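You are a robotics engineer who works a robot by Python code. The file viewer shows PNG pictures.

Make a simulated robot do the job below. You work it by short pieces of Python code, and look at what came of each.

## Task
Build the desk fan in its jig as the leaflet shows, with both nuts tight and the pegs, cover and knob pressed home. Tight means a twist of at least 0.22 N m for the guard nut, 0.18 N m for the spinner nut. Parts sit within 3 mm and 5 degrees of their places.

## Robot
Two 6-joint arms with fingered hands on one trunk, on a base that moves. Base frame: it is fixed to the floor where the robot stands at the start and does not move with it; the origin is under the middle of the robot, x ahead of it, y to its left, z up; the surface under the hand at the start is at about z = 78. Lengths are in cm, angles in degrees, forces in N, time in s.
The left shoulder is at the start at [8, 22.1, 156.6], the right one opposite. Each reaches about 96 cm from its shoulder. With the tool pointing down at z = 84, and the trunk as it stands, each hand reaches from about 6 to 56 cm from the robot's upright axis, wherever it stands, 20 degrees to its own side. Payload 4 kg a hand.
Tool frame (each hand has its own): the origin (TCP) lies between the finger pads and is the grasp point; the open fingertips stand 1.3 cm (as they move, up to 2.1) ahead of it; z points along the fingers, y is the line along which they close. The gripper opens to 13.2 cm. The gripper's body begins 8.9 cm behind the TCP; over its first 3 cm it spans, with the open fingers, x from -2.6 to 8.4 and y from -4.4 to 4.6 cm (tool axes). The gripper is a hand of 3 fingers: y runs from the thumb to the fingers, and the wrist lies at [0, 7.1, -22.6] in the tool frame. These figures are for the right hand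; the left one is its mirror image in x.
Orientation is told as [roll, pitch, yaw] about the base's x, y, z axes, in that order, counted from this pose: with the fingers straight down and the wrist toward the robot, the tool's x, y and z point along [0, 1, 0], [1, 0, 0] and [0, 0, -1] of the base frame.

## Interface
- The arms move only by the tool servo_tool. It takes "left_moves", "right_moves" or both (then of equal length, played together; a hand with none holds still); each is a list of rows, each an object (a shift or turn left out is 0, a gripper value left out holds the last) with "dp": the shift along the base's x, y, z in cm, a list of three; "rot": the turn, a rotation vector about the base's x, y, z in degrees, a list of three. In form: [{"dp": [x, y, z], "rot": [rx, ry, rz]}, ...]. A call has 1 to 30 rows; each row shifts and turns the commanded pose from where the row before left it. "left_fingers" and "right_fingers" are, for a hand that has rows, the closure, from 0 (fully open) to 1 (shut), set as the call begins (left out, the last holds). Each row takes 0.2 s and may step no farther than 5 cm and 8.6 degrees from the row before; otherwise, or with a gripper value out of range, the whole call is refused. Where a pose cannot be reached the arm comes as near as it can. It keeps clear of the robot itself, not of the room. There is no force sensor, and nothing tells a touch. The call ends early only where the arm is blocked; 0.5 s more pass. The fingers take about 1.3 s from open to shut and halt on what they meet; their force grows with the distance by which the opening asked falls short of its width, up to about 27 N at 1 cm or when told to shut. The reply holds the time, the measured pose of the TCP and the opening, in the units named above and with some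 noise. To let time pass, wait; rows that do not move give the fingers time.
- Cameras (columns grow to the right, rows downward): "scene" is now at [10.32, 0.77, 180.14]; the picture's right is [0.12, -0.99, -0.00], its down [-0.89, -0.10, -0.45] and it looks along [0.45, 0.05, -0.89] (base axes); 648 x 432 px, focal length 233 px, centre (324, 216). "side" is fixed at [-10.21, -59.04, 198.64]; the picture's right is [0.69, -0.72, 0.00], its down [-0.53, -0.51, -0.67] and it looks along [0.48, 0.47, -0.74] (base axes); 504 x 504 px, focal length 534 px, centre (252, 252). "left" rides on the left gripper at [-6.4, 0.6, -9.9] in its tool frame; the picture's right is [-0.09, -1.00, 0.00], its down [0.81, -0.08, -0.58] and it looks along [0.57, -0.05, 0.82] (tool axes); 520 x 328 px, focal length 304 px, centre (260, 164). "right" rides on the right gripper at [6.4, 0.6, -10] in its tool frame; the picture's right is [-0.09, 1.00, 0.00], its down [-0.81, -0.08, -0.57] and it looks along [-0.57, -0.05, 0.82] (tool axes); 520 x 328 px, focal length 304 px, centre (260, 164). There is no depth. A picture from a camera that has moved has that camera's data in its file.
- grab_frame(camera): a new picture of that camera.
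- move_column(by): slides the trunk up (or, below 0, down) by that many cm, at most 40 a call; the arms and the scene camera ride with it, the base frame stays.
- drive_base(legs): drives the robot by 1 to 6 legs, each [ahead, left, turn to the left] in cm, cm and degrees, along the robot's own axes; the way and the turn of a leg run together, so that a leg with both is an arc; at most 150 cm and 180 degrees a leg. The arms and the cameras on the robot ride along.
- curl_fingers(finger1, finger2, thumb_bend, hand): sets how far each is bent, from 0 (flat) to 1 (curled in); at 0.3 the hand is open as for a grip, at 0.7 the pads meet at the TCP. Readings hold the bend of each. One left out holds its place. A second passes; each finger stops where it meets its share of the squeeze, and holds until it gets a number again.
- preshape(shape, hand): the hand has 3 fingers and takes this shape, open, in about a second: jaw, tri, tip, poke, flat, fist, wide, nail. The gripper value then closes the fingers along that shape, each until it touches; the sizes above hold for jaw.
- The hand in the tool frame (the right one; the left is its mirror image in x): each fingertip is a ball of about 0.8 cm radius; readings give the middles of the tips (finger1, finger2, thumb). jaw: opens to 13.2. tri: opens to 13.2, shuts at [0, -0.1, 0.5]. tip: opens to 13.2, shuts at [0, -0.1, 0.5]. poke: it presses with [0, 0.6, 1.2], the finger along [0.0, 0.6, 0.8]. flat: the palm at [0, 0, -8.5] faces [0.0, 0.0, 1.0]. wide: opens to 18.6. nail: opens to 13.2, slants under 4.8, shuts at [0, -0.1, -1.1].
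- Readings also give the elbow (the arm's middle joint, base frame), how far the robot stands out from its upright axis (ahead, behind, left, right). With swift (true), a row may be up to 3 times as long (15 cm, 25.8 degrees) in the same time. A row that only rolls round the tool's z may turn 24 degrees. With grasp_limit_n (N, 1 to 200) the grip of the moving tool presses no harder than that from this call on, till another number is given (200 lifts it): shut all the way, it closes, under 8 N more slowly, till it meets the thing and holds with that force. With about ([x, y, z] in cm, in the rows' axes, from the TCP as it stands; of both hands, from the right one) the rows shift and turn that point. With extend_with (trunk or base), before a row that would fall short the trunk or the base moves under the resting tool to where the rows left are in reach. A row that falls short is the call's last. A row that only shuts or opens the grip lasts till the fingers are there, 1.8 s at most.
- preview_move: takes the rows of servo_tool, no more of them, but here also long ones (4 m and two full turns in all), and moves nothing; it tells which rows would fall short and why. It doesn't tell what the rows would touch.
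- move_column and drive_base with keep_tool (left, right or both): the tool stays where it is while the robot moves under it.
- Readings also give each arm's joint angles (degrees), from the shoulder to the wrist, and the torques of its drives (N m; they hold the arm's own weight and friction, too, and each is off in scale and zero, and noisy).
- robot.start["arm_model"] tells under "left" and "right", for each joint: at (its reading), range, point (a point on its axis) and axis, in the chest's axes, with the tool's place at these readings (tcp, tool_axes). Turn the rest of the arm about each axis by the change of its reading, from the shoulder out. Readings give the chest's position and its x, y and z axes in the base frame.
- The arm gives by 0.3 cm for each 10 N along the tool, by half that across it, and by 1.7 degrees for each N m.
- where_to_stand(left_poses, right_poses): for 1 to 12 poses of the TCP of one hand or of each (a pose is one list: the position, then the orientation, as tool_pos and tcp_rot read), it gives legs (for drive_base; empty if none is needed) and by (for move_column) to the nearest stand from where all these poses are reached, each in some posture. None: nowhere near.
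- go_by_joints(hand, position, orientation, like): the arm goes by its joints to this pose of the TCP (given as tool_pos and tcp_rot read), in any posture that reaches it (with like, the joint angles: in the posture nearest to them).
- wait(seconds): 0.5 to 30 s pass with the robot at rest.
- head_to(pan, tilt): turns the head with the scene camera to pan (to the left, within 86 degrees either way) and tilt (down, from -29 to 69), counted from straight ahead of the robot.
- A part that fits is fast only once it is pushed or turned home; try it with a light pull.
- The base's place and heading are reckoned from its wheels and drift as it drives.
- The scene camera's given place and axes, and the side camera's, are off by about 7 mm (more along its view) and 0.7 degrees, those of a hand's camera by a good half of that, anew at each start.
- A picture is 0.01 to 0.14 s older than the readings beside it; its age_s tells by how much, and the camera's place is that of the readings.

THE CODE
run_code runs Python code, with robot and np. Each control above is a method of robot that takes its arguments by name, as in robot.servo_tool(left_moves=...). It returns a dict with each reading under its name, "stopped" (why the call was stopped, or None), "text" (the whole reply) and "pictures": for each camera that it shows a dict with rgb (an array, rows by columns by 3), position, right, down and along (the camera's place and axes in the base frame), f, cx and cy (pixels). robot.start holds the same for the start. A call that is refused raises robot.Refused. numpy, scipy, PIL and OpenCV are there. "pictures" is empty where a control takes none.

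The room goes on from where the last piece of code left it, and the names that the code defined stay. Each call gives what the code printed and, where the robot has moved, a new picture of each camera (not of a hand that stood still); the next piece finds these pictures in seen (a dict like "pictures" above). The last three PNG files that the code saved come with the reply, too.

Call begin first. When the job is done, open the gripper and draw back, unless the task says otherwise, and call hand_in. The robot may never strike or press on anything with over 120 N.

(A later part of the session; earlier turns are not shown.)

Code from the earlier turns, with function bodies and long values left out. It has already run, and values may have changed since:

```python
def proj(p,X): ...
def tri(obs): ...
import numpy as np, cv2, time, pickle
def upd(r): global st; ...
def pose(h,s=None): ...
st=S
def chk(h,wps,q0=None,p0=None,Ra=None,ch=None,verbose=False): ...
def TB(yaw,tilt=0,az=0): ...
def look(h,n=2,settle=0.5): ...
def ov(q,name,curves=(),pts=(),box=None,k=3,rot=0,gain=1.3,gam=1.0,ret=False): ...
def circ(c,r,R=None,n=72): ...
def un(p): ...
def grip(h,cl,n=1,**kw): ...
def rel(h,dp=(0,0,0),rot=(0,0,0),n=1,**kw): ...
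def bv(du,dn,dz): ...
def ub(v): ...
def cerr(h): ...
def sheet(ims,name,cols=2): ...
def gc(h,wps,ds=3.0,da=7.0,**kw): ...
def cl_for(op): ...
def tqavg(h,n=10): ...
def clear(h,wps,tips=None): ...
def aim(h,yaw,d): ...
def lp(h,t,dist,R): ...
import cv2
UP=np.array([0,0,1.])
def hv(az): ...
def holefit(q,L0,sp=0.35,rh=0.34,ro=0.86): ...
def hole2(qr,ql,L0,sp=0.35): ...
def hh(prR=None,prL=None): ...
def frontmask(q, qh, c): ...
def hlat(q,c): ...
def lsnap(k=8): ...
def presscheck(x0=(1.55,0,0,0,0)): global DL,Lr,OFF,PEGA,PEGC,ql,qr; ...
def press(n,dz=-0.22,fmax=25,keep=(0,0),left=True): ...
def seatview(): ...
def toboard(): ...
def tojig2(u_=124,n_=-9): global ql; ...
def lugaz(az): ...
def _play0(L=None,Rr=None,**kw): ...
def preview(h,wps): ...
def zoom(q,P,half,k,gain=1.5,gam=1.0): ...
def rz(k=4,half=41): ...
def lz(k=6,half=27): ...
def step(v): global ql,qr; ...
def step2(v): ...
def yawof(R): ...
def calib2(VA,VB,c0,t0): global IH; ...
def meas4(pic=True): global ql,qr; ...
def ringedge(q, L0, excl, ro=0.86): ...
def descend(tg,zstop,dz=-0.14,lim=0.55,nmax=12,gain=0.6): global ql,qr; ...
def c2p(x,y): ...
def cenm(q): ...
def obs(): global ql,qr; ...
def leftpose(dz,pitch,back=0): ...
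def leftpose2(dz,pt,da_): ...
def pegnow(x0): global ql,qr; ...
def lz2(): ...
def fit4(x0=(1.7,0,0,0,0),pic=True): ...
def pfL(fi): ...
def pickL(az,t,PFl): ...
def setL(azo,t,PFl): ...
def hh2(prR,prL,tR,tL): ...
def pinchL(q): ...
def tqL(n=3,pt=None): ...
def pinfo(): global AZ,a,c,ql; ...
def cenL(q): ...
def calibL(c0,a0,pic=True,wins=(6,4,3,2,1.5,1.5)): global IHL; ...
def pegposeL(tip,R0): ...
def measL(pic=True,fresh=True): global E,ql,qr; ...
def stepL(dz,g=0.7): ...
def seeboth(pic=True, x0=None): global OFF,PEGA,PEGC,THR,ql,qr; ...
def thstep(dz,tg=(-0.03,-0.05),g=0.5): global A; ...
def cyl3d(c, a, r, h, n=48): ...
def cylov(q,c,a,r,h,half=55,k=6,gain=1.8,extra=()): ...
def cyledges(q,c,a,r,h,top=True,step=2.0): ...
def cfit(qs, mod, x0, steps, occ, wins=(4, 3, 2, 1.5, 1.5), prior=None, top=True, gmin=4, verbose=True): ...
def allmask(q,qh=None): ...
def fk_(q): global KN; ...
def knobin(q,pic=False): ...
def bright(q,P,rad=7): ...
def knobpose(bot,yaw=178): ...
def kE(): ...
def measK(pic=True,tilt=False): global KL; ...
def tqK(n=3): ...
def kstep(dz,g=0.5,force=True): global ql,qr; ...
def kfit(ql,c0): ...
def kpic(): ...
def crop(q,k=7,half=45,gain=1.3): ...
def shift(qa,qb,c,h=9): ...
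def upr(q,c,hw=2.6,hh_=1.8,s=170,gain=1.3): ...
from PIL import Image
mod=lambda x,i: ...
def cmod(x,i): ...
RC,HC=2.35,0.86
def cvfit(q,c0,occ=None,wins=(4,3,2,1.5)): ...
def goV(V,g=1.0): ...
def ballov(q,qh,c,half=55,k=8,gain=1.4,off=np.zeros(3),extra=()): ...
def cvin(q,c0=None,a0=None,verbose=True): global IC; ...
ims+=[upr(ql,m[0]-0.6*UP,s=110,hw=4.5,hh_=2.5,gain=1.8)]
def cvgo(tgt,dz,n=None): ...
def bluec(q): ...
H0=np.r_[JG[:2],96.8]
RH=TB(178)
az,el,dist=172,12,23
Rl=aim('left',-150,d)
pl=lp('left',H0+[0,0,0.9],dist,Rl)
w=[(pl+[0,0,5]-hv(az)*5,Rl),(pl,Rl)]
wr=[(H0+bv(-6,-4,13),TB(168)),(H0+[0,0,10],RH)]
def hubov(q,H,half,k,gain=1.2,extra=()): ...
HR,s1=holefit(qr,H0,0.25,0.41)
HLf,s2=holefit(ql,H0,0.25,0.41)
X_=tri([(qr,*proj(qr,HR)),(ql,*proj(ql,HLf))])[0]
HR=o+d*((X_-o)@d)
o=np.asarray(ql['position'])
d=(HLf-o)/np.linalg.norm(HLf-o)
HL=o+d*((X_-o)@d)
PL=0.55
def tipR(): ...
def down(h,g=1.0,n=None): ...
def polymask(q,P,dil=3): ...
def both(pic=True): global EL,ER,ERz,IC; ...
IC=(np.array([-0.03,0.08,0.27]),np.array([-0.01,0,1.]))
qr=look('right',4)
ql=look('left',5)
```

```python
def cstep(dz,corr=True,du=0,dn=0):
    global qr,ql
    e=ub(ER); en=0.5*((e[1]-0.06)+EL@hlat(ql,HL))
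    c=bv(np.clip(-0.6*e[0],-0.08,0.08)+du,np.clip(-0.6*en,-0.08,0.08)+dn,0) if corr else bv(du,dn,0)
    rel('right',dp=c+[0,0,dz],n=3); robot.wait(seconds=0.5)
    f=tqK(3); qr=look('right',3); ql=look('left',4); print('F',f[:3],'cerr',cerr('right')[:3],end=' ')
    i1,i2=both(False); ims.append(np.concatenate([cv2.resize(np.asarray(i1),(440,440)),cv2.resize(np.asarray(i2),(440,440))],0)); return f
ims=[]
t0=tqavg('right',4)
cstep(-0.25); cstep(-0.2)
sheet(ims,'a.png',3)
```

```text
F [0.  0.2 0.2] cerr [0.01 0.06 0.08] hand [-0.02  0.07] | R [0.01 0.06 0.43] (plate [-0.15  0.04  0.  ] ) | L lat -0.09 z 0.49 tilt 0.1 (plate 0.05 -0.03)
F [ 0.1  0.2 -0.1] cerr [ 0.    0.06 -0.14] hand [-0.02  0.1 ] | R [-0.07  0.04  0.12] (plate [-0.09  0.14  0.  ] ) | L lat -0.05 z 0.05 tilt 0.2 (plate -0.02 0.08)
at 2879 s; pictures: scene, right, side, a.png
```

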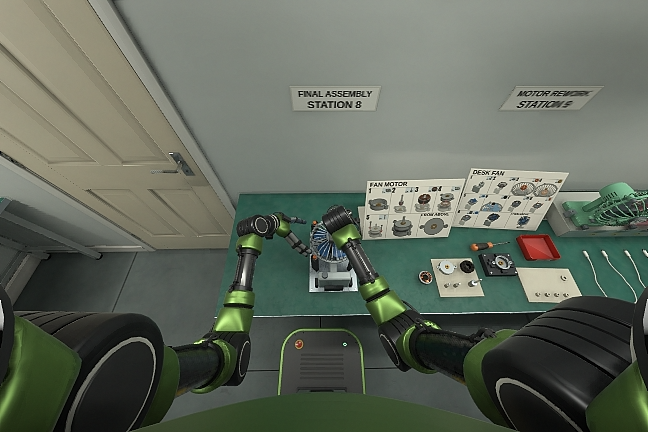

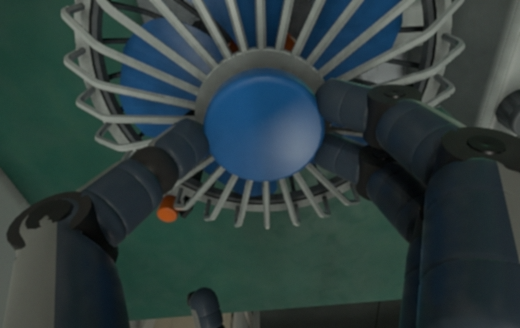

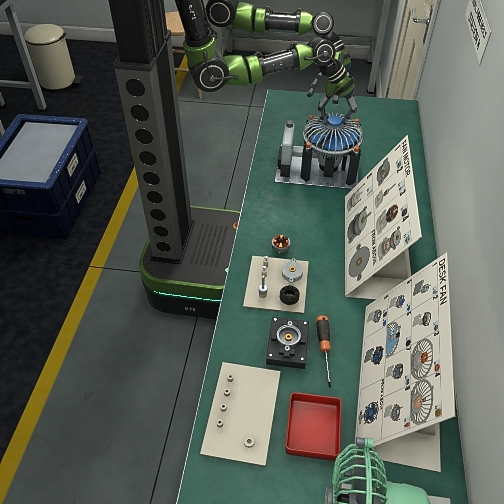

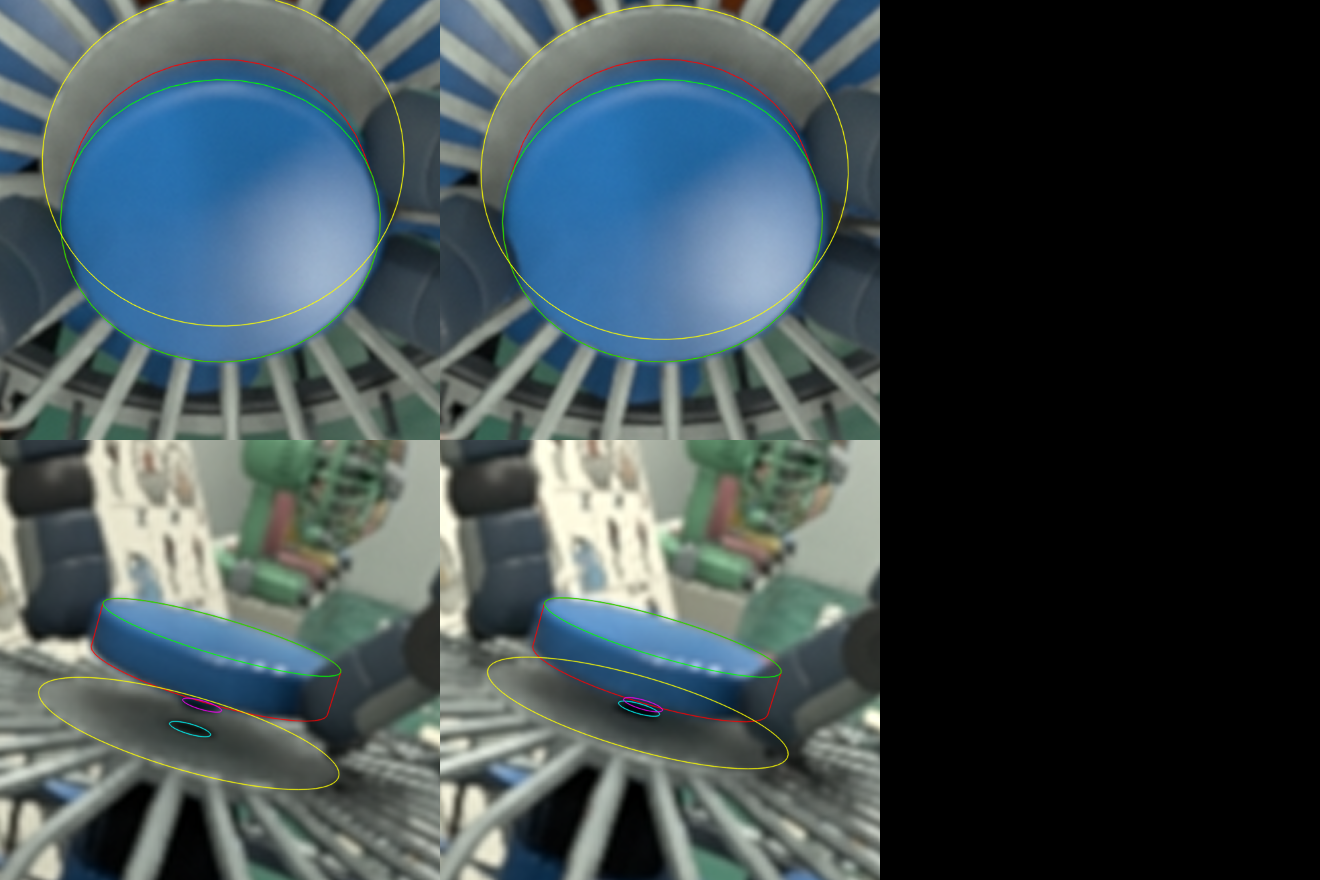

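```python
ims=[]
for i in range(4):
    f=cstep(-0.17)
    if f[2]<-4: break
sheet(ims,'a.png',4)
```

```text
F [-0.2  0.3  0. ] cerr [ 0.13  0.09 -0.01] hand [-0.02  0.1 ] | R [0.02 0.05 0.02] (plate [-0.07  0.15  0.  ] ) | L lat -0.01 z -0.05 tilt 0.1 (plate -0.03 0.08)
F [-0.1  0.1  0.1] cerr [0.08 0.07 0.02] hand [-0.01  0.09] | R [ 0.05  0.06 -0.11] (plate [-0.12  0.14  0.  ] ) | L lat 0.01 z -0.21 tilt 0.1 (plate -0.05 0.08)
F [-0.1 -1.1 -3.1] cerr [-0.03 -0.05  0.02] hand [-0.05  0.12] | R [ 0.01  0.04 -0.25] (plate [-0.09  0.04  0.  ] ) | L lat -0.07 z -0.32 tilt -0.2 (plate -0.06 0.01)
F [ 0.9 -0.4 -4. ] cerr [-0.09  0.11  0.2 ] hand [-0.04  0.17] | R [-0.02  0.04 -0.26] (plate [-0.11  0.12  0.  ] ) | L lat 0.13 z -0.23 tilt 0.5 (plate -0.06 0.01)
at 2894 s; pictures: scene, right, side, a.png
```

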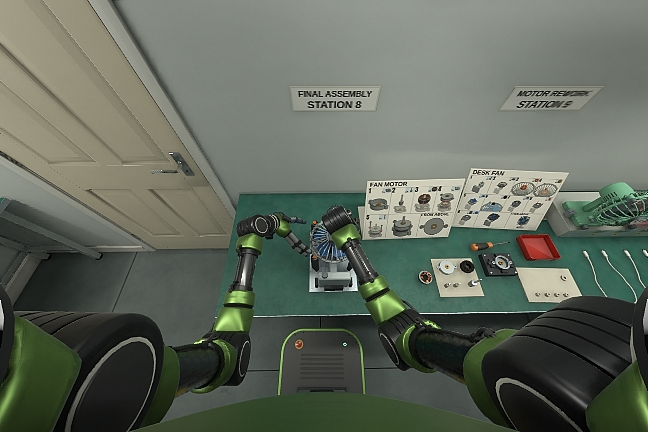

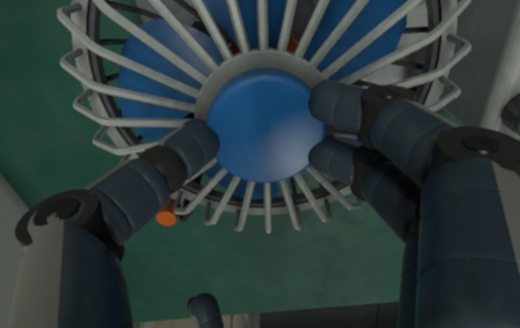

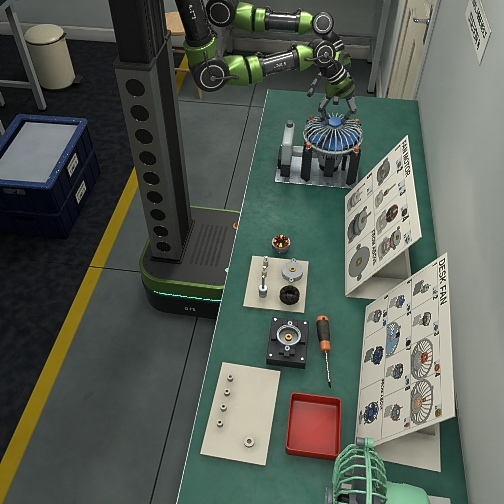

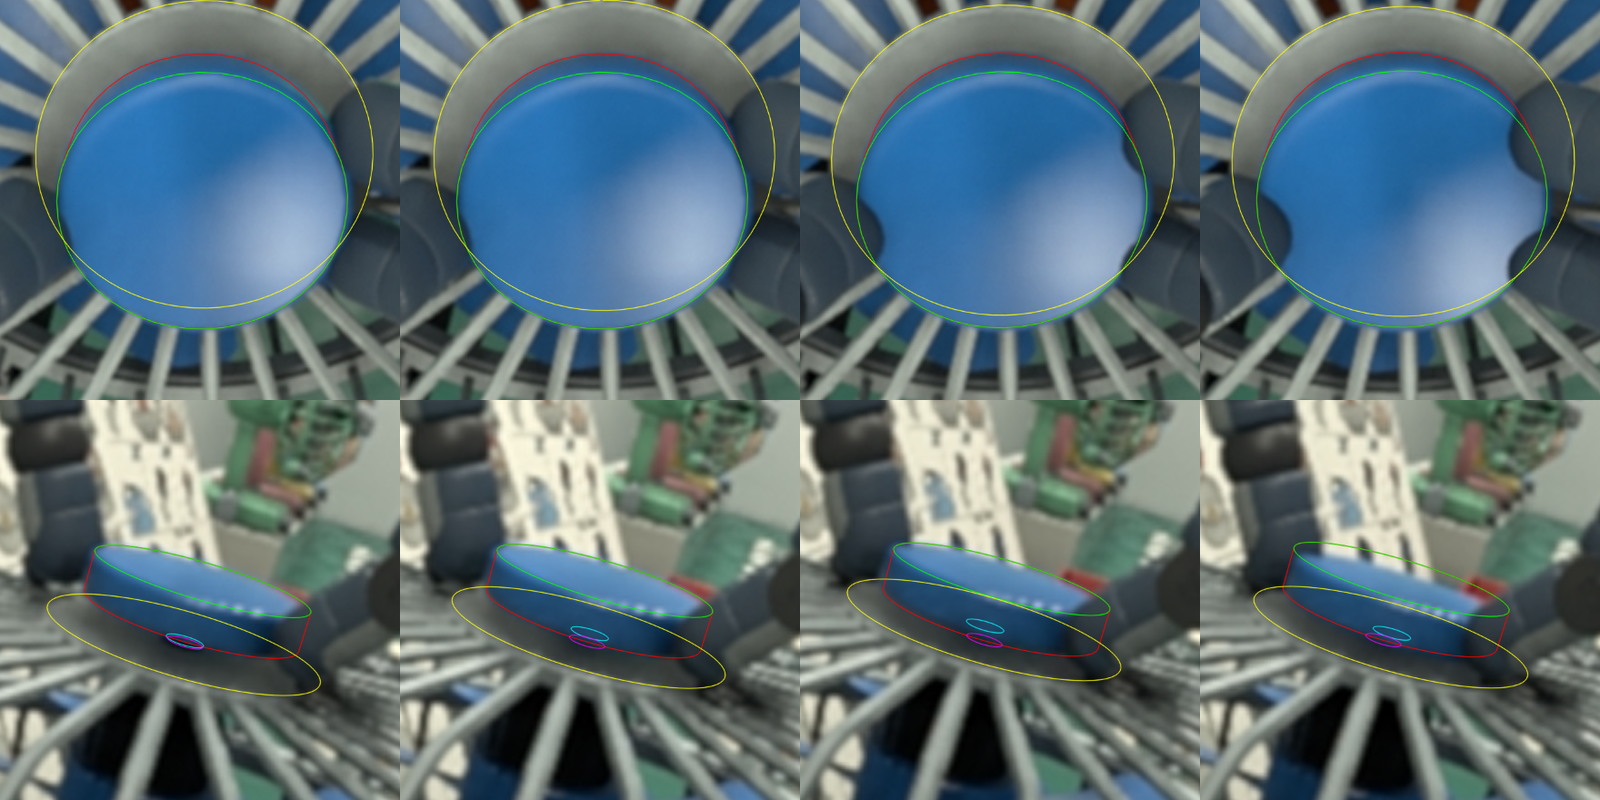

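```python
print(st['right_opening'],st['right_fingertips'])
grip('right',cl_for(5.4),5,grasp_limit_n=200)
rel('right',dp=[0,0,3.5],n=4); robot.wait(seconds=0.5)
qr=look('right',4); ql=look('left',6)
def cvfree(c0=None,pic=True):
    global CL_
    hl=hlat(ql,HL)
    c0=HL+[0,0,HC+0.1] if c0 is None else c0
    def lm(y,i):
        a=-UP+hl*y[2]; a/=np.linalg.norm(a); return (c0+hl*y[0]+UP*y[1],a,RC,HC)
    q2=dict(qr); q2['tp']=qr['tp']+(HL-HR)
    y=cfit([ql],lm,[0,0,0],[0.1,0.1,0.02],[allmask(ql,q2)],wins=(4,3,2,1.5),top=False,verbose=False)
    ml=lm(y,0); oc=allmask(ql,q2).astype(bool)&polymask(ql,np.r_[cyl3d(*ml)],2)
    g=cfit([ql],lambda y,i:(HL+hl*y[0]+UP*y[1],-UP,2.98,0.02),[0,0],[0.1,0.1],[oc],wins=(2.5,2,1.5),top=False,verbose=False,prior=[2,2])
    Hl=HL+hl*g[0]+UP*g[1]; b=ml[0]+ml[1]*HC-Hl
    print('cover bottom over plate %.2f lat %.2f tilt %.1f | plate'%(b[2],b@hl,np.degrees(y[2])),g)
    i2=np.asarray(cylov(ql,*ml,half=55,k=6,gain=1.2,extra=[circ(Hl,2.98)]))[::-1,::-1].copy()
    return i2
i2=cvfree()
sheet([hubov(qr,HR,82,4,1.4,[circ(HR+[0,0,HC],RC)]),i2,upr(ql,HL+0.5*UP,s=82,hw=4,hh_=4)],'a.png',3)
```

```text
3.69 [[1.19, 2.62, 0.47], [-1.23, 2.57, 0.56], [-0.01, -2.51, 0.27]]
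grip 0.591 open 5.02 [[1.22, 3.28, 0.55], [-1.24, 3.41, 0.53], [-0.04, -3.33, 0.41]] [0.55, 0.54, 0.55]
cover bottom over plate 0.03 lat -0.07 tilt -0.3 | plate [ 0.02 -0.1 ]
at 2899 s; pictures: scene, right, side, a.png
```

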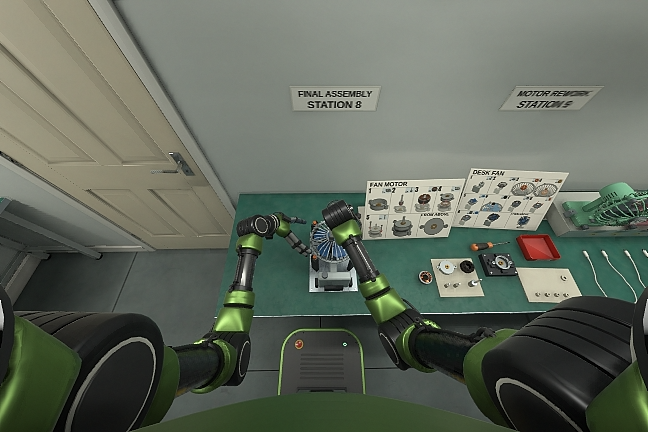

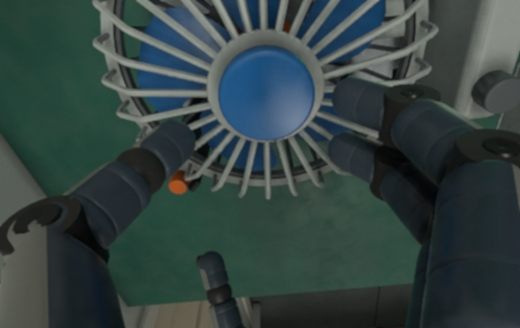

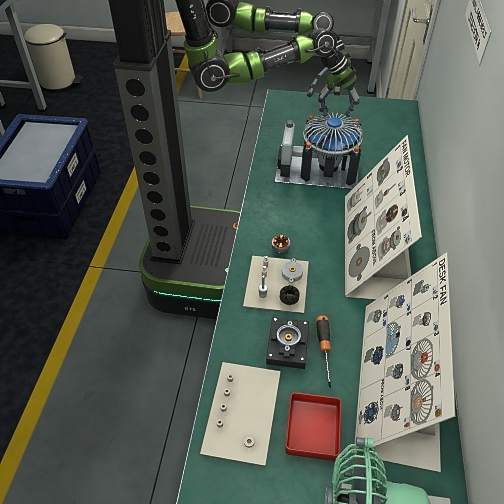

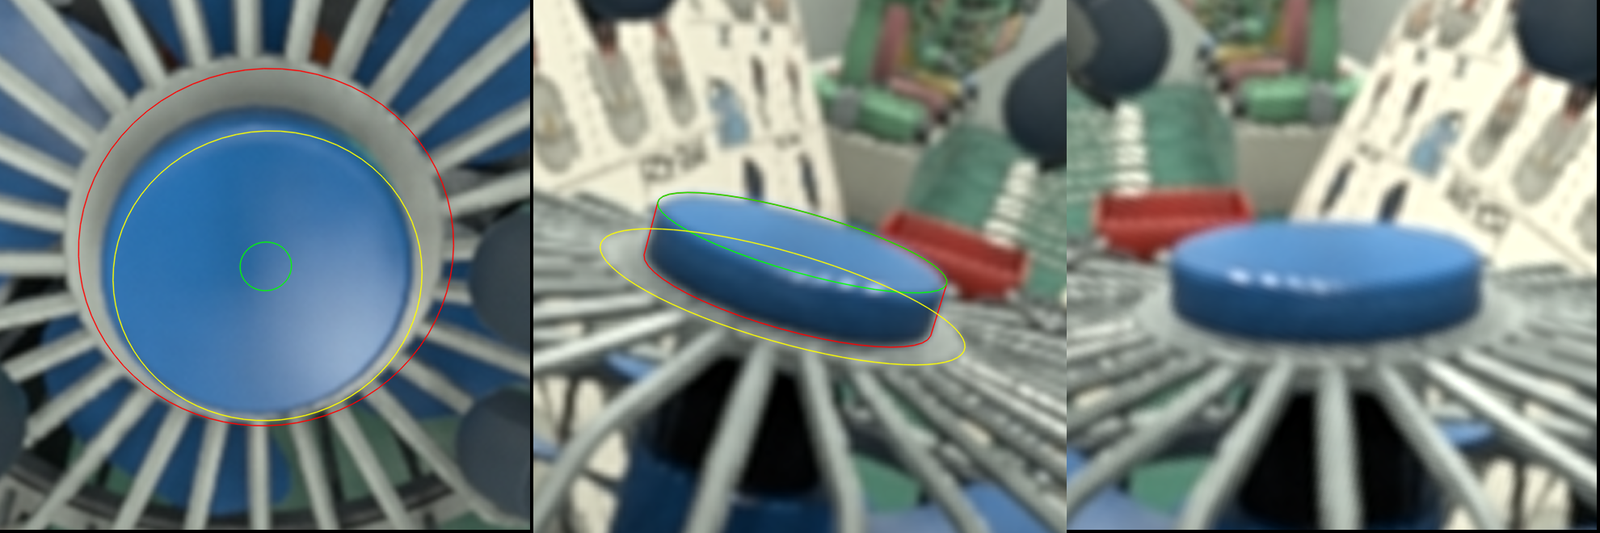

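```python
grip('right',cl_for(1.4),6,grasp_limit_n=200)
Hc=HR+bv(-0.1,0.1,HC)
p,R=pose('right'); d=Hc+[0,0,2.1]-(p+R@np.array([0,0.2,0]))
rel('right',dp=d,n=3); rel('right',dp=[0,0,-0.2],n=2)
t0=tqavg('right',4); ims=[]
for i in range(8):
    rel('right',dp=[0,0,-0.25],n=2); f=tqK(3); ql=look('left',3)
    print(ub(pose('right')[0]-Hc),f[:3],cerr('right')[:3]); ims.append(upr(ql,HL+0.8*UP,s=55,hw=4,hh_=2.6))
    if f[2]<-16: break
rel('right',dp=[0,0,1.2],n=4); rel('right',dp=[0,0,2.5],n=3); robot.wait(seconds=0.5)
qr=look('right',3); ql=look('left',5); i2=cvfree(); ims.append(upr(ql,HL+0.8*UP,s=55,hw=4,hh_=2.6))
sheet(ims,'a.png',3)
```

```text
grip 0.894 open 1.33 [[1.16, 1.48, 0.46], [-1.15, 1.47, 0.51], [0.04, -1.62, 0.41]] [0.66, 0.66, 0.66]
[0.23 0.05 1.77] [-0.8  0.2  0.1] [ 0.11 -0.04  0.03]
[0.18 0.04 1.58] [-0.9  0.4  0.2] [ 0.05 -0.05  0.09]
[0.19 0.08 1.55] [ 0.2  1.1 -3.6] [ 0.06 -0.01  0.31]
[0.17 0.22 1.56] [-0.3 -0.3 -9.2] [0.05 0.13 0.57]
[0.18 0.2  1.55] [  1.   -1.8 -13.2] [0.05 0.11 0.81]
[0.19 0.25 1.56] [  3.2  -1.4 -20. ] [0.06 0.16 1.07]
cover bottom over plate 0.08 lat 0.01 tilt -0.4 | plate [0.01 0.01]
at 2926 s; pictures: scene, right, side, a.png
```

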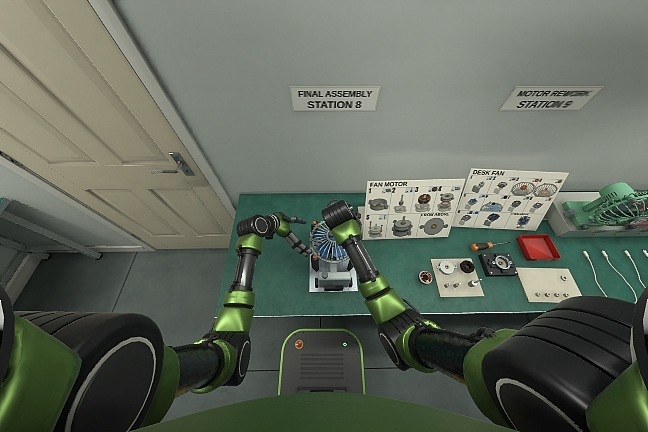

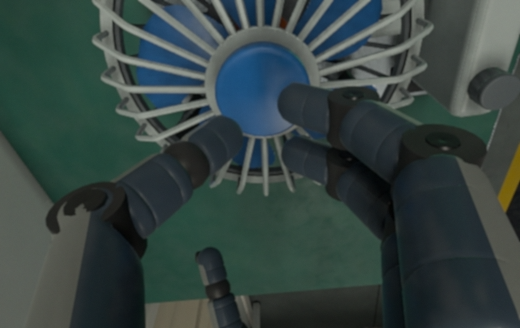

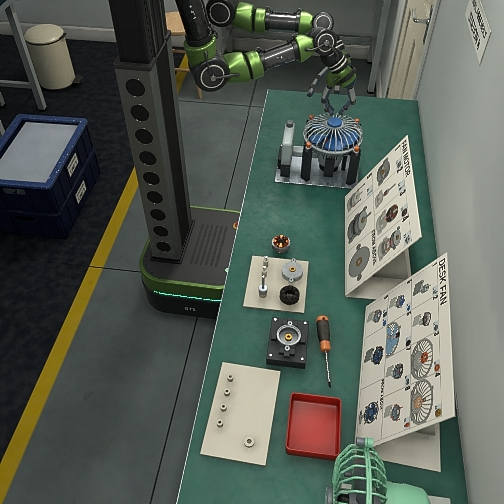

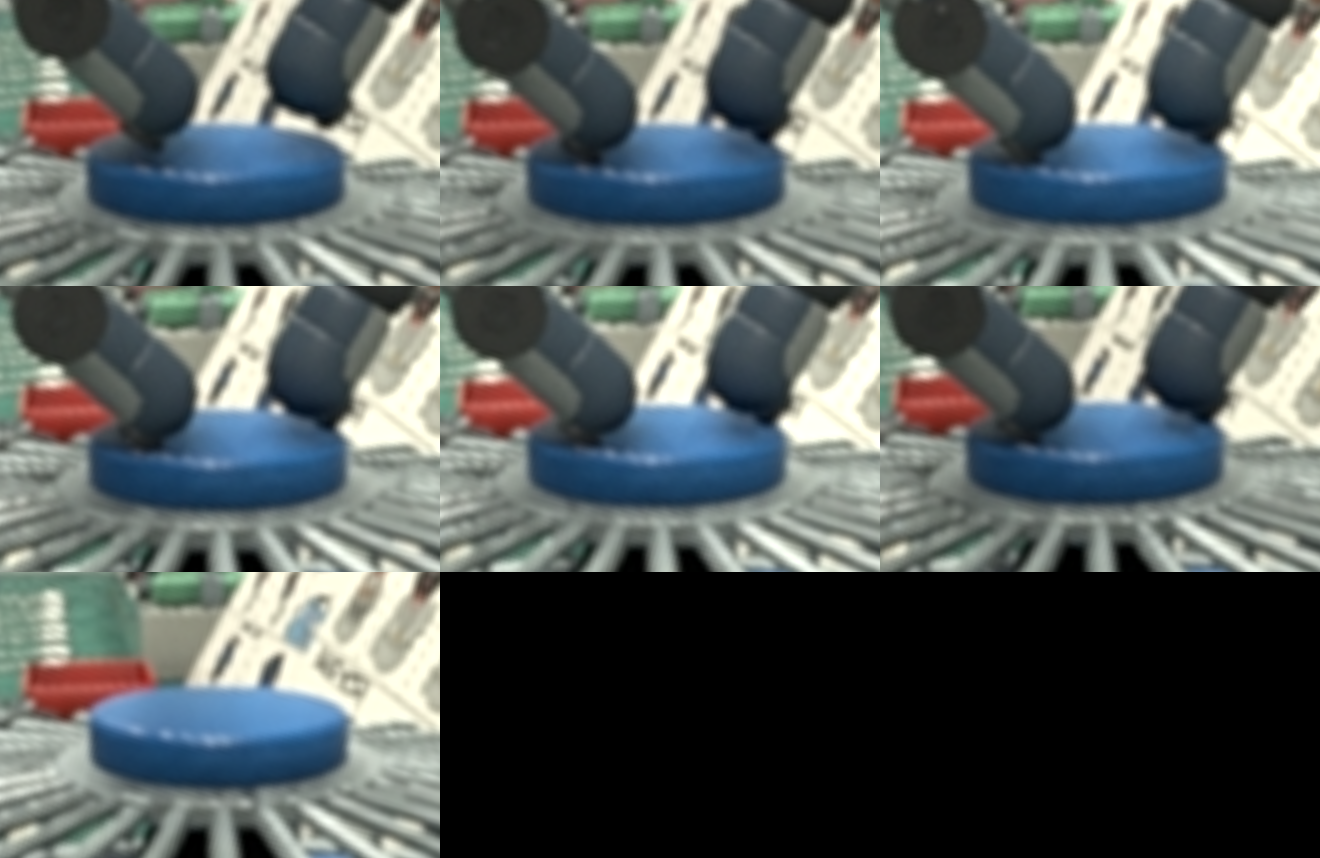

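```python
grip('right',cl_for(5.3),6,grasp_limit_n=200)
qr=look('right',3); Cc=cvfit(qr,Hc,wins=(5,3,2,1.5)); print(ub(Cc-Hc))
Cc=np.r_[Cc[:2]+0,Hc[2]] if abs(Cc[2]-Hc[2])<0.2 else Hc
p,R=pose('right'); d=Cc+[0,0,1.2]-(p+R@np.array([0,0.08,0])); rel('right',dp=d,n=4); robot.wait(seconds=0.5)
t0=tqavg('right',4)
for h in (0.85,0.65,0.5):
    p,R=pose('right'); d=Cc+[0,0,h]-(p+R@np.array([0,0.08,0])); d[:2]*=0.5; rel('right',dp=d,n=2); robot.wait(seconds=0.5)
    f=tqK(3); print(ub(pose('right')[0]-Cc),f[:3])
    if f[2]<-1.5: break
qr=look('right',3); ql=look('left',4)
sheet([hubov(qr,HR,82,4,1.4),upr(ql,HL+0.8*UP,s=82,hw=5,hh_=3.2)],'a.png',2)
```

```text
grip 0.598 open 5.29 [[1.23, 3.43, 0.5], [-1.23, 3.49, 0.48], [-0.01, -3.59, 0.38]] [0.54, 0.54, 0.54]
[-0.04 -0.05  0.19]
[-0.06 -0.12  0.78] [-0.3  0.   0.1]
[0.04 0.06 0.76] [ 0.  -0.4 -0.5]
[-0.    0.16  0.52] [ 0.3 -0.1 -2.9]
at 2941 s; pictures: scene, right, side, a.png
```

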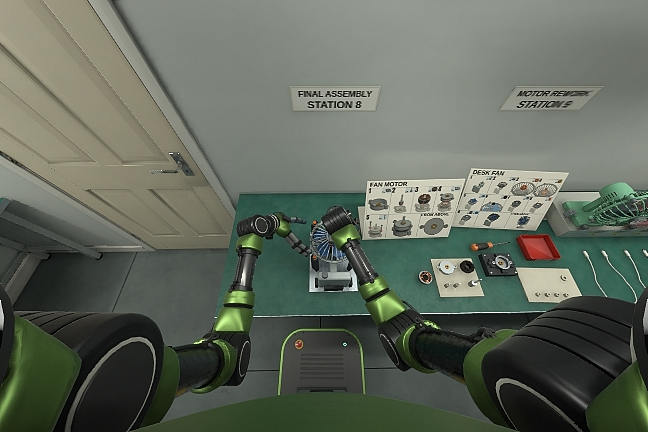

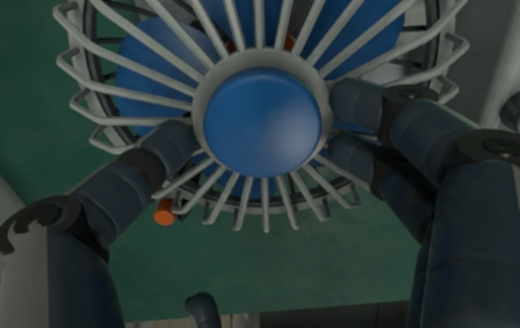

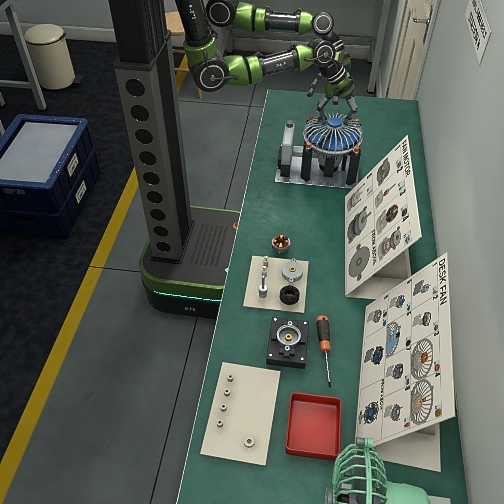

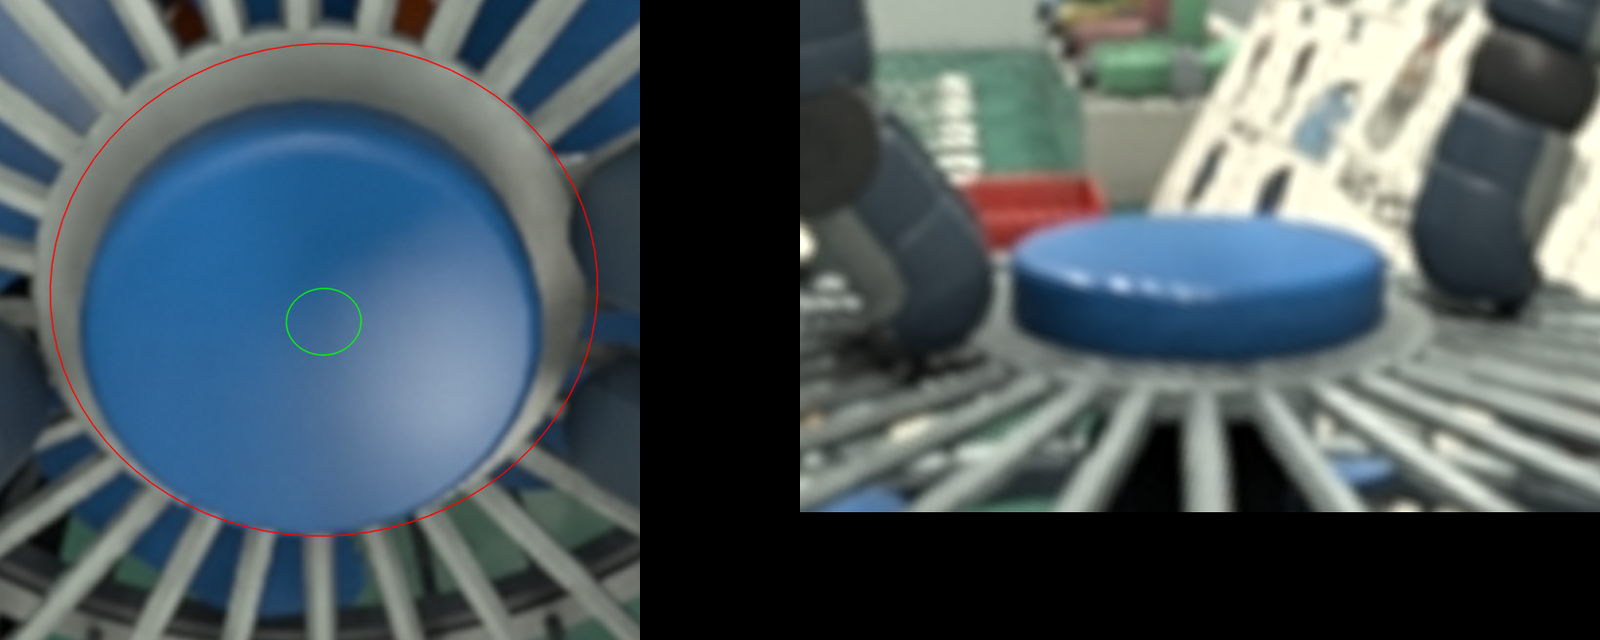

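```python
rel('right',dp=[0,0,0.14],n=2); robot.wait(seconds=0.5)
print(tqK(3)[:3],ub(pose('right')[0]-Cc))
grip('right',1.0,12,grasp_limit_n=2)
f0=tqK(3); print(f0[:3]); ql=look('left',3); ims=[upr(ql,HL+0.8*UP,s=60,hw=4.4,hh_=2.4)]
for i in range(4):
    rel('right',dp=[0,0,0.12],n=2); f=tqK(3); ql=look('left',3); qr=look('right',1)
    print('F',f[:3],ub(pose('right')[0]-Cc),st['right_opening'],end=' '); cvfree(); ims.append(upr(ql,HL+0.8*UP,s=60,hw=4.4,hh_=2.4))
    if st['right_opening']<3.6: break
grip('right',cl_for(5.3),5,grasp_limit_n=200)
rel('right',dp=[0,0,3],n=3); robot.wait(seconds=0.5); qr=look('right',3); ql=look('left',5); cvfree(); ims.append(upr(ql,HL+0.8*UP,s=60,hw=4.4,hh_=2.4))
sheet(ims,'a.png',3)
```

```text
[ 0.2 -0.2 -0.5] [0.1  0.12 0.64]
grip 1.0 open 3.83 [[1.14, 2.65, 0.5], [-1.32, 2.61, 0.56], [0.0, -2.95, 0.4]] [0.58, 0.59, 0.58]
[-0.4  0.1 -0.4]
F [ 0.5 -0.1 -0.2] [0.07 0.18 0.77] 3.84 cover bottom over plate 0.04 lat -0.08 tilt -0.5 | plate [0.02 0.05]
F [-0.4 -1.   0.4] [0.07 0.2  0.87] 3.79 cover bottom over plate 0.03 lat -0.00 tilt 0.5 | plate [0.03 0.06]
F [ 0.9 -0.8 -1.7] [0.18 0.2  1.08] 3.63 cover bottom over plate 0.08 lat -0.00 tilt -0.1 | plate [0.05 0.03]
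F [ 0.5 -1.3 -0.8] [0.04 0.12 1.22] 3.39 cover bottom over plate 0.04 lat -0.00 tilt 0.2 | plate [0.06 0.07]
grip 0.598 open 5.31 [[1.17, 3.33, 0.54], [-1.23, 3.41, 0.48], [0.05, -3.61, 0.41]] [0.54, 0.54, 0.54]
cover bottom over plate 0.12 lat 0.09 tilt -0.2 | plate [-0.   -0.02]
at 2966 s; pictures: scene, right, side, a.png
```

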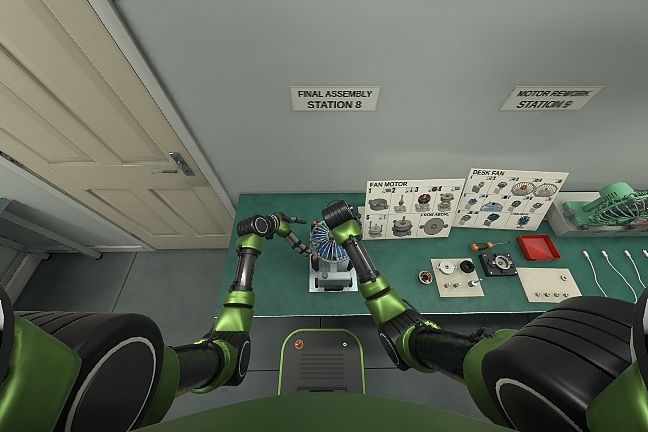

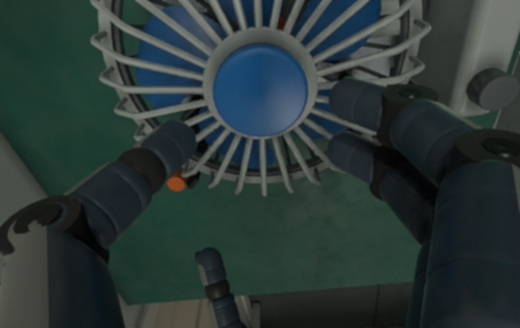

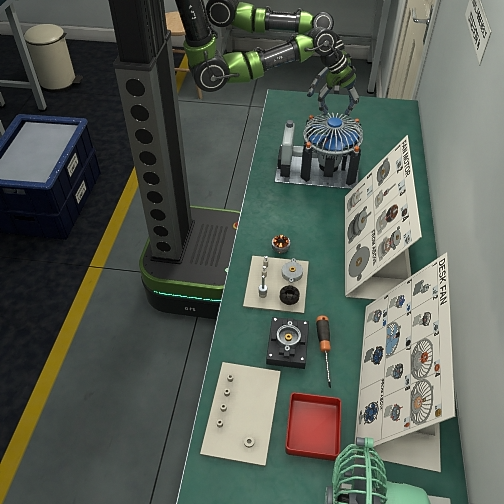

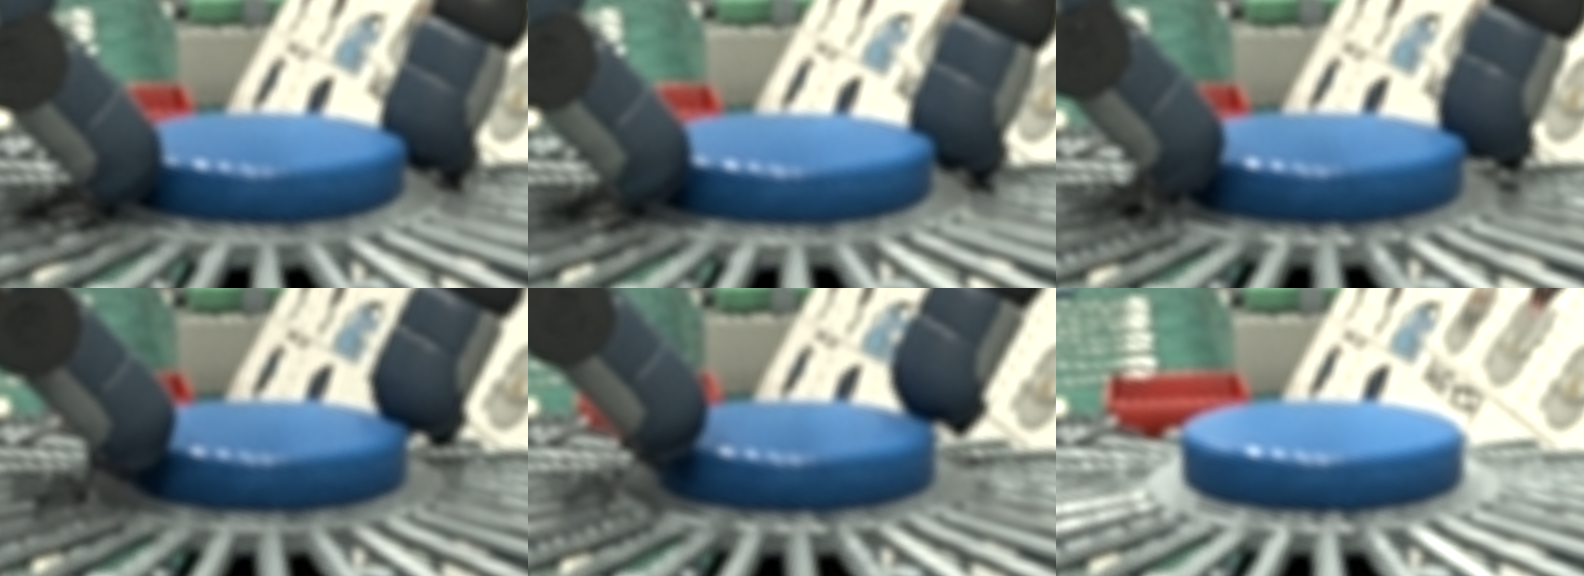

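```python
best=None
for yaw in (-130,-138):
  for az,el,dist in ((176,3,25),(170,3,25),(176,5,25)):
    d=hv(az)*np.cos(np.radians(el))-UP*np.sin(np.radians(el))
    R=aim('left',yaw,d); p=lp('left',HL,dist,R); p=p+[0,0,-dist*np.sin(np.radians(el))+0.15]
    w=[(p+[0,0,3],R),(p,R)]
    c=chk('left',w); cl=clear('left',w)
    print(yaw,az,el,un(p),c,cl,[un(p+R@np.array(t)) for t in st['left_fingertips'][::2]])
    if best is None and c[0]==0 and cl>2: best=w
gc('left',best); robot.wait(seconds=0.5)
ql=look('left',8); print(un(ql['position']),un(HL))
Image.fromarray(upr(ql,HL+0.3*UP,s=150,hw=4.2,hh_=1.6)).save('a.png')
```

```text
-130 176 3 [122.9   42.06  95.91] (np.float64(0.0), np.float64(1.4), array([   7.,    7.,    0.,   71.,   47.,  -62., -171.])) 1.0 [array([122.94,  34.86,  97.89]), array([122.86,  48.75,  92.56])]
-130 170 3 [122.72  40.72  95.9 ] (np.float64(0.0), np.float64(4.1), array([   7.,    1.,    0.,   79.,   46.,  -56., -168.])) 1.1 [array([122.02,  33.44,  97.41]), array([123.39,  47.57,  92.98])]
-130 176 5 [122.88  42.06  95.5 ] (np.float64(0.0), np.float64(3.1), array([   6.,    7.,    0.,   71.,   44.,  -61., -169.])) 1.1 [array([122.85,  34.88,  97.58]), array([122.96,  48.7 ,  92.06])]
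-138 176 3 [122.91  42.09  95.89] (np.float64(0.5), np.float64(0.0), array([   6.,    5.,    0.,   75.,   47.,  -59., -172.])) 1.2 [array([122.97,  34.75,  97.26]), array([122.85,  49.04,  93.12])]
-138 170 3 [122.73  40.75  95.89] (np.float64(0.05), np.float64(0.0), array([   6.,   -1.,    0.,   81.,   48.,  -52., -172.])) 1.3 [array([122.04,  33.36,  96.8 ]), array([123.4 ,  47.82,  93.55])]
-138 176 5 [122.89  42.09  95.49] (np.float64(0.19), np.float64(0.0), array([   6.,    5.,    0.,   74.,   45.,  -58., -172.])) 1.2 [array([122.9 ,  34.76,  96.94]), array([122.93,  49.  ,  92.63])]
Traceback (most recent call last):
  File "code474", line 10, in <module>
    gc('left',best); robot.wait(seconds=0.5)
    ~~^^^^^^^^^^^^^
TypeError: 'NoneType' object is not iterable
at 2966 s; pictures: none, as the robot has not moved
```

```python
az,el,dist=170,4,27
d=hv(az)*np.cos(np.radians(el))-UP*np.sin(np.radians(el))
R=aim('left',-130,d); p=lp('left',HL,dist,R); p=p+[0,0,-dist*np.sin(np.radians(el))+0.2]
w=[(p+[0,0,3],R),(p,R)]
c=chk('left',w); cl=clear('left',w); print(c,cl)
assert cl>2
gc('left',w); robot.wait(seconds=0.5)
ql=look('left',8); print(un(ql['position']),un(HL))
Image.fromarray(upr(ql,HL+0.3*UP,s=150,hw=4.2,hh_=1.6)).save('a.png')
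```

```text
(np.float64(0.0), np.float64(2.7), array([   9.,    0.,    0.,   79.,   46.,  -58., -169.])) 2.9
[136.39  38.32  96.64] [109.74  43.14  96.74]
at 2968 s; pictures: scene, left, side, a.png
```

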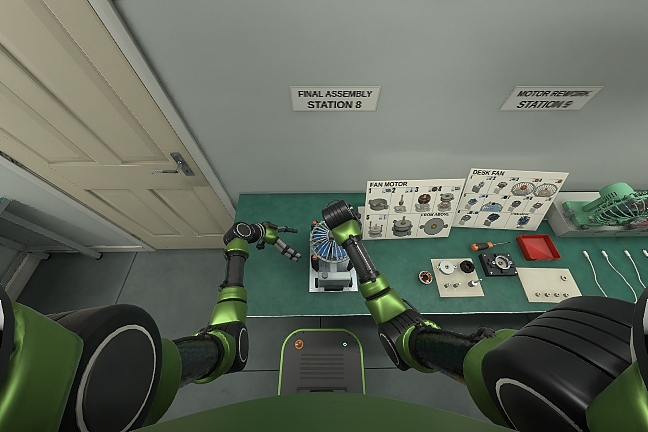

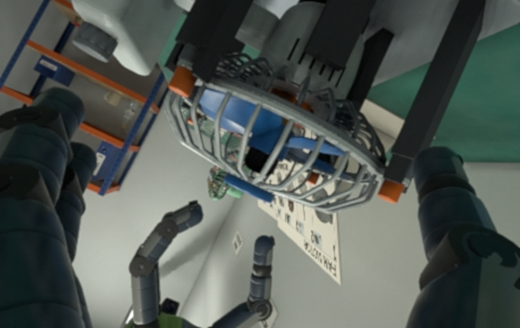

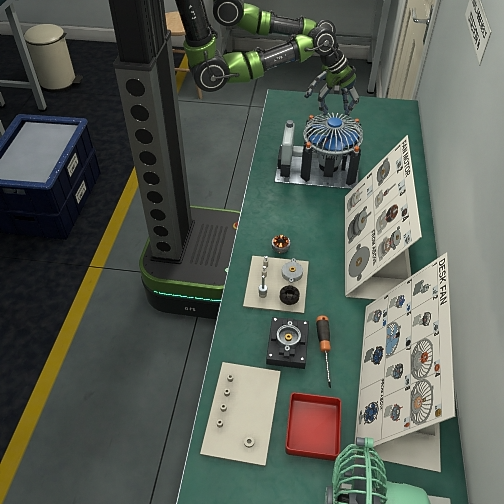

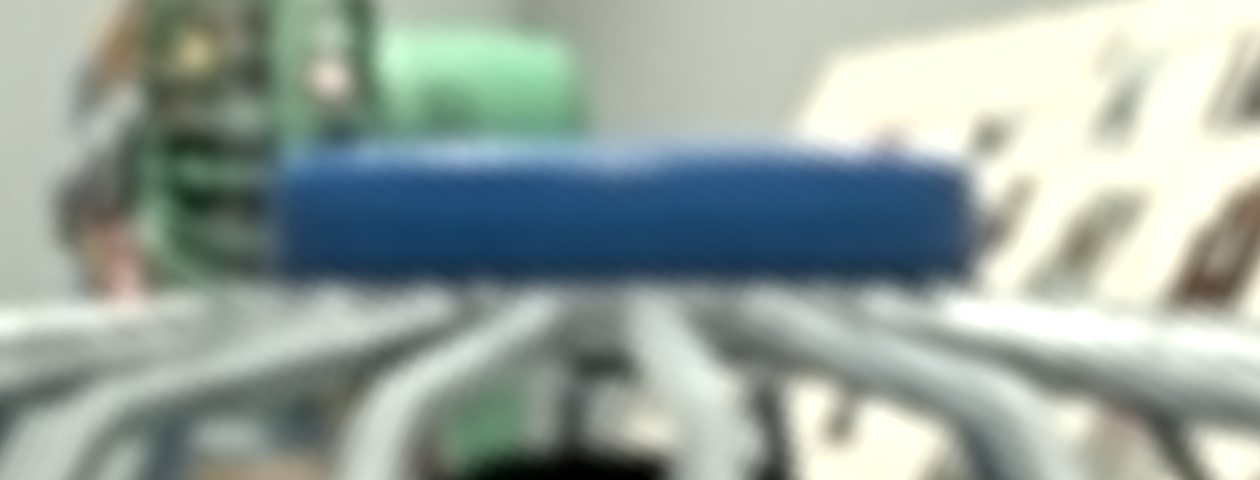

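```python
grip('right',cl_for(1.4),6,grasp_limit_n=200)
p,R=pose('right'); d=Hc+bv(-0.1,-0.05,2.0)-(p+R@np.array([0,0.2,0]))
rel('right',dp=d,n=3); rel('right',dp=[0,0,-0.2],n=2)
t0=tqavg('right',4)
for i in range(8):
    rel('right',dp=[0,0,-0.33],n=2); f=tqK(3)
    print(ub(pose('right')[0]-Hc),f[:3])
    if f[2]<-24: break
rel('right',dp=[0,0,1.6],n=5); rel('right',dp=[0,0,4.0],n=4)
grip('right',0.3,6)
r=robot.preshape(shape='nail',hand='right'); upd(r)
print(r['text'][-700:])
print(cl_for(4.8))
ims=[]
for c in (0.5,0.6,0.66):
    grip('right',c,6); qr=look('right',2); ql=look('left',3)
    ims.append(upr(ql,qr['tp']-0.3*UP,s=55,hw=5,hh_=3))
sheet(ims,'a.png',3)
```

```text
grip 0.894 open 1.45 [[1.2, 1.51, 0.49], [-1.17, 1.49, 0.47], [0.02, -1.58, 0.34]] [0.66, 0.66, 0.66]
[-0.04  0.14  1.59] [-2.  1. -2.]
[-0.04  0.22  1.44] [ 0.6 -1.9 -7.9]
[-0.04  0.26  1.43] [  2.5  -2.1 -16.2]
[-0.1   0.1   1.35] [  3.2  -2.4 -22.2]
[-0.09  0.08  1.34] [  2.7  -2.9 -27.3]
grip 0.3 open 9.24 [[1.27, 5.35, 0.57], [-1.24, 5.46, 0.58], [0.05, -5.54, 0.38]] [0.42, 0.42, 0.42]
lbow: [112.25, 78.6, 120.8]
right_tool_pos: [113.94, 29.79, 103.41]
right_tcp_rot: [0.0, 0.0, 124.1]
right_opening: 13.23
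right_shape: nail
right_bend: [0.3, 0.3, 0.28]
right_fingertips: [[1.21, 7.48, 0.54], [-1.1, 7.35, 0.53], [-0.04, -7.52, 0.37]]
right_joint angles: [-25.9, 4.4, 0.0, 99.8, -18.6, -68.5, -151.3]
right_joint torques: [-0.19, 10.67, 0.02, 8.72, -0.15, 0.35, 0.12]
right_elbow: [79.83, 52.15, 121.49]
trunk travel left (down, up): [-83.6, 0.4]
robot x, y, heading: [87.21, 74.89, -54.2]
stands out: [60.6, 29.0, 34.9, 31.6]
chest position: [87.37, 74.26, 158.34]
chest axes: [[0.5839, -0.8118, -0.0019], [0.8118, 0.5839, -0.0004], [0.0015, -0.0013, 1.0]]
head pan, tilt: [0.0, 60.0]
0.6363636363636364
grip 0.5 open 6.58 [[1.2, 4.09, 0.04], [-1.21, 4.05, 0.09], [-0.09, -4.17, -0.11]] [0.51, 0.51, 0.48]
grip 0.6 open 5.29 [[1.15, 3.43, -0.75], [-1.23, 3.43, -0.77], [0.02, -3.53, -0.92]] [0.57, 0.57, 0.48]
grip 0.66 open 4.46 [[1.24, 3.02, -1.11], [-1.29, 3.0, -1.15], [0.04, -3.06, -1.17]] [0.6, 0.6, 0.48]
at 3001 s; pictures: scene, right, side, a.png
```

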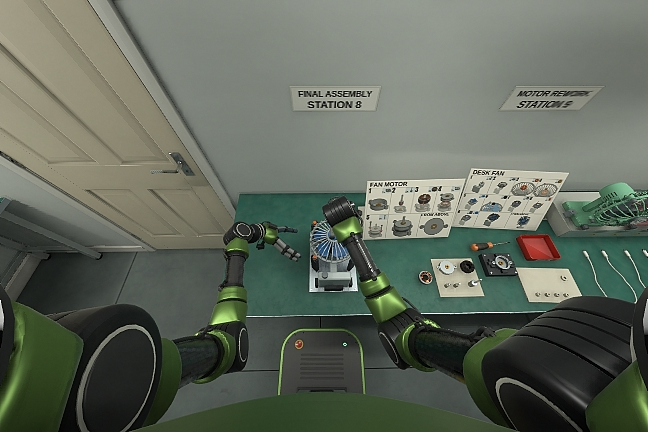

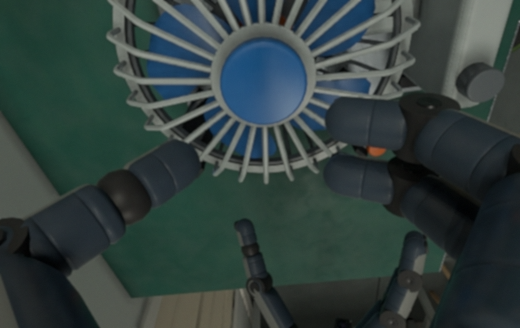

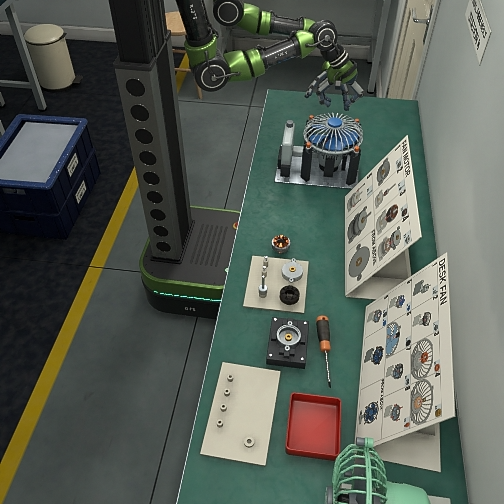

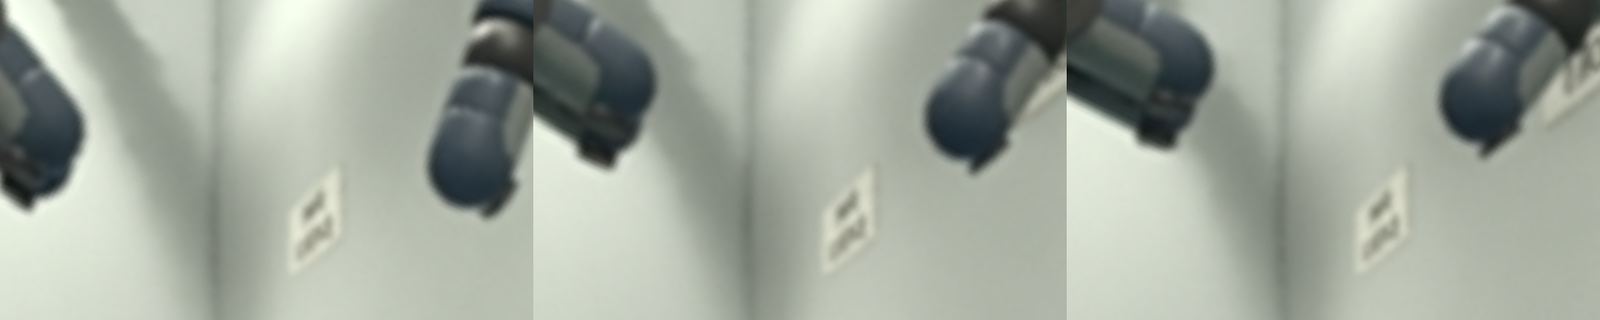

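```python
rel('right',dp=[0,0,6],n=3)
r=robot.preshape(shape='jaw',hand='right'); upd(r)
robot.wait(seconds=0.5)
ql=look('left',8); qr=look('right',4)
i1=upr(ql,HL+0.3*UP,s=150,hw=4.2,hh_=1.3)
i2=upr(ql,HL-4.5*UP,s=42,hw=15,hh_=8,gain=1.5)
Image.fromarray(np.concatenate([i1,i2[:,:i1.shape[1]]],0)).save('a.png')
ov(qr,'b.png',k=2,gain=1.6)
```

```text
at 3004 s; pictures: scene, right, side, a.png, b.png
```

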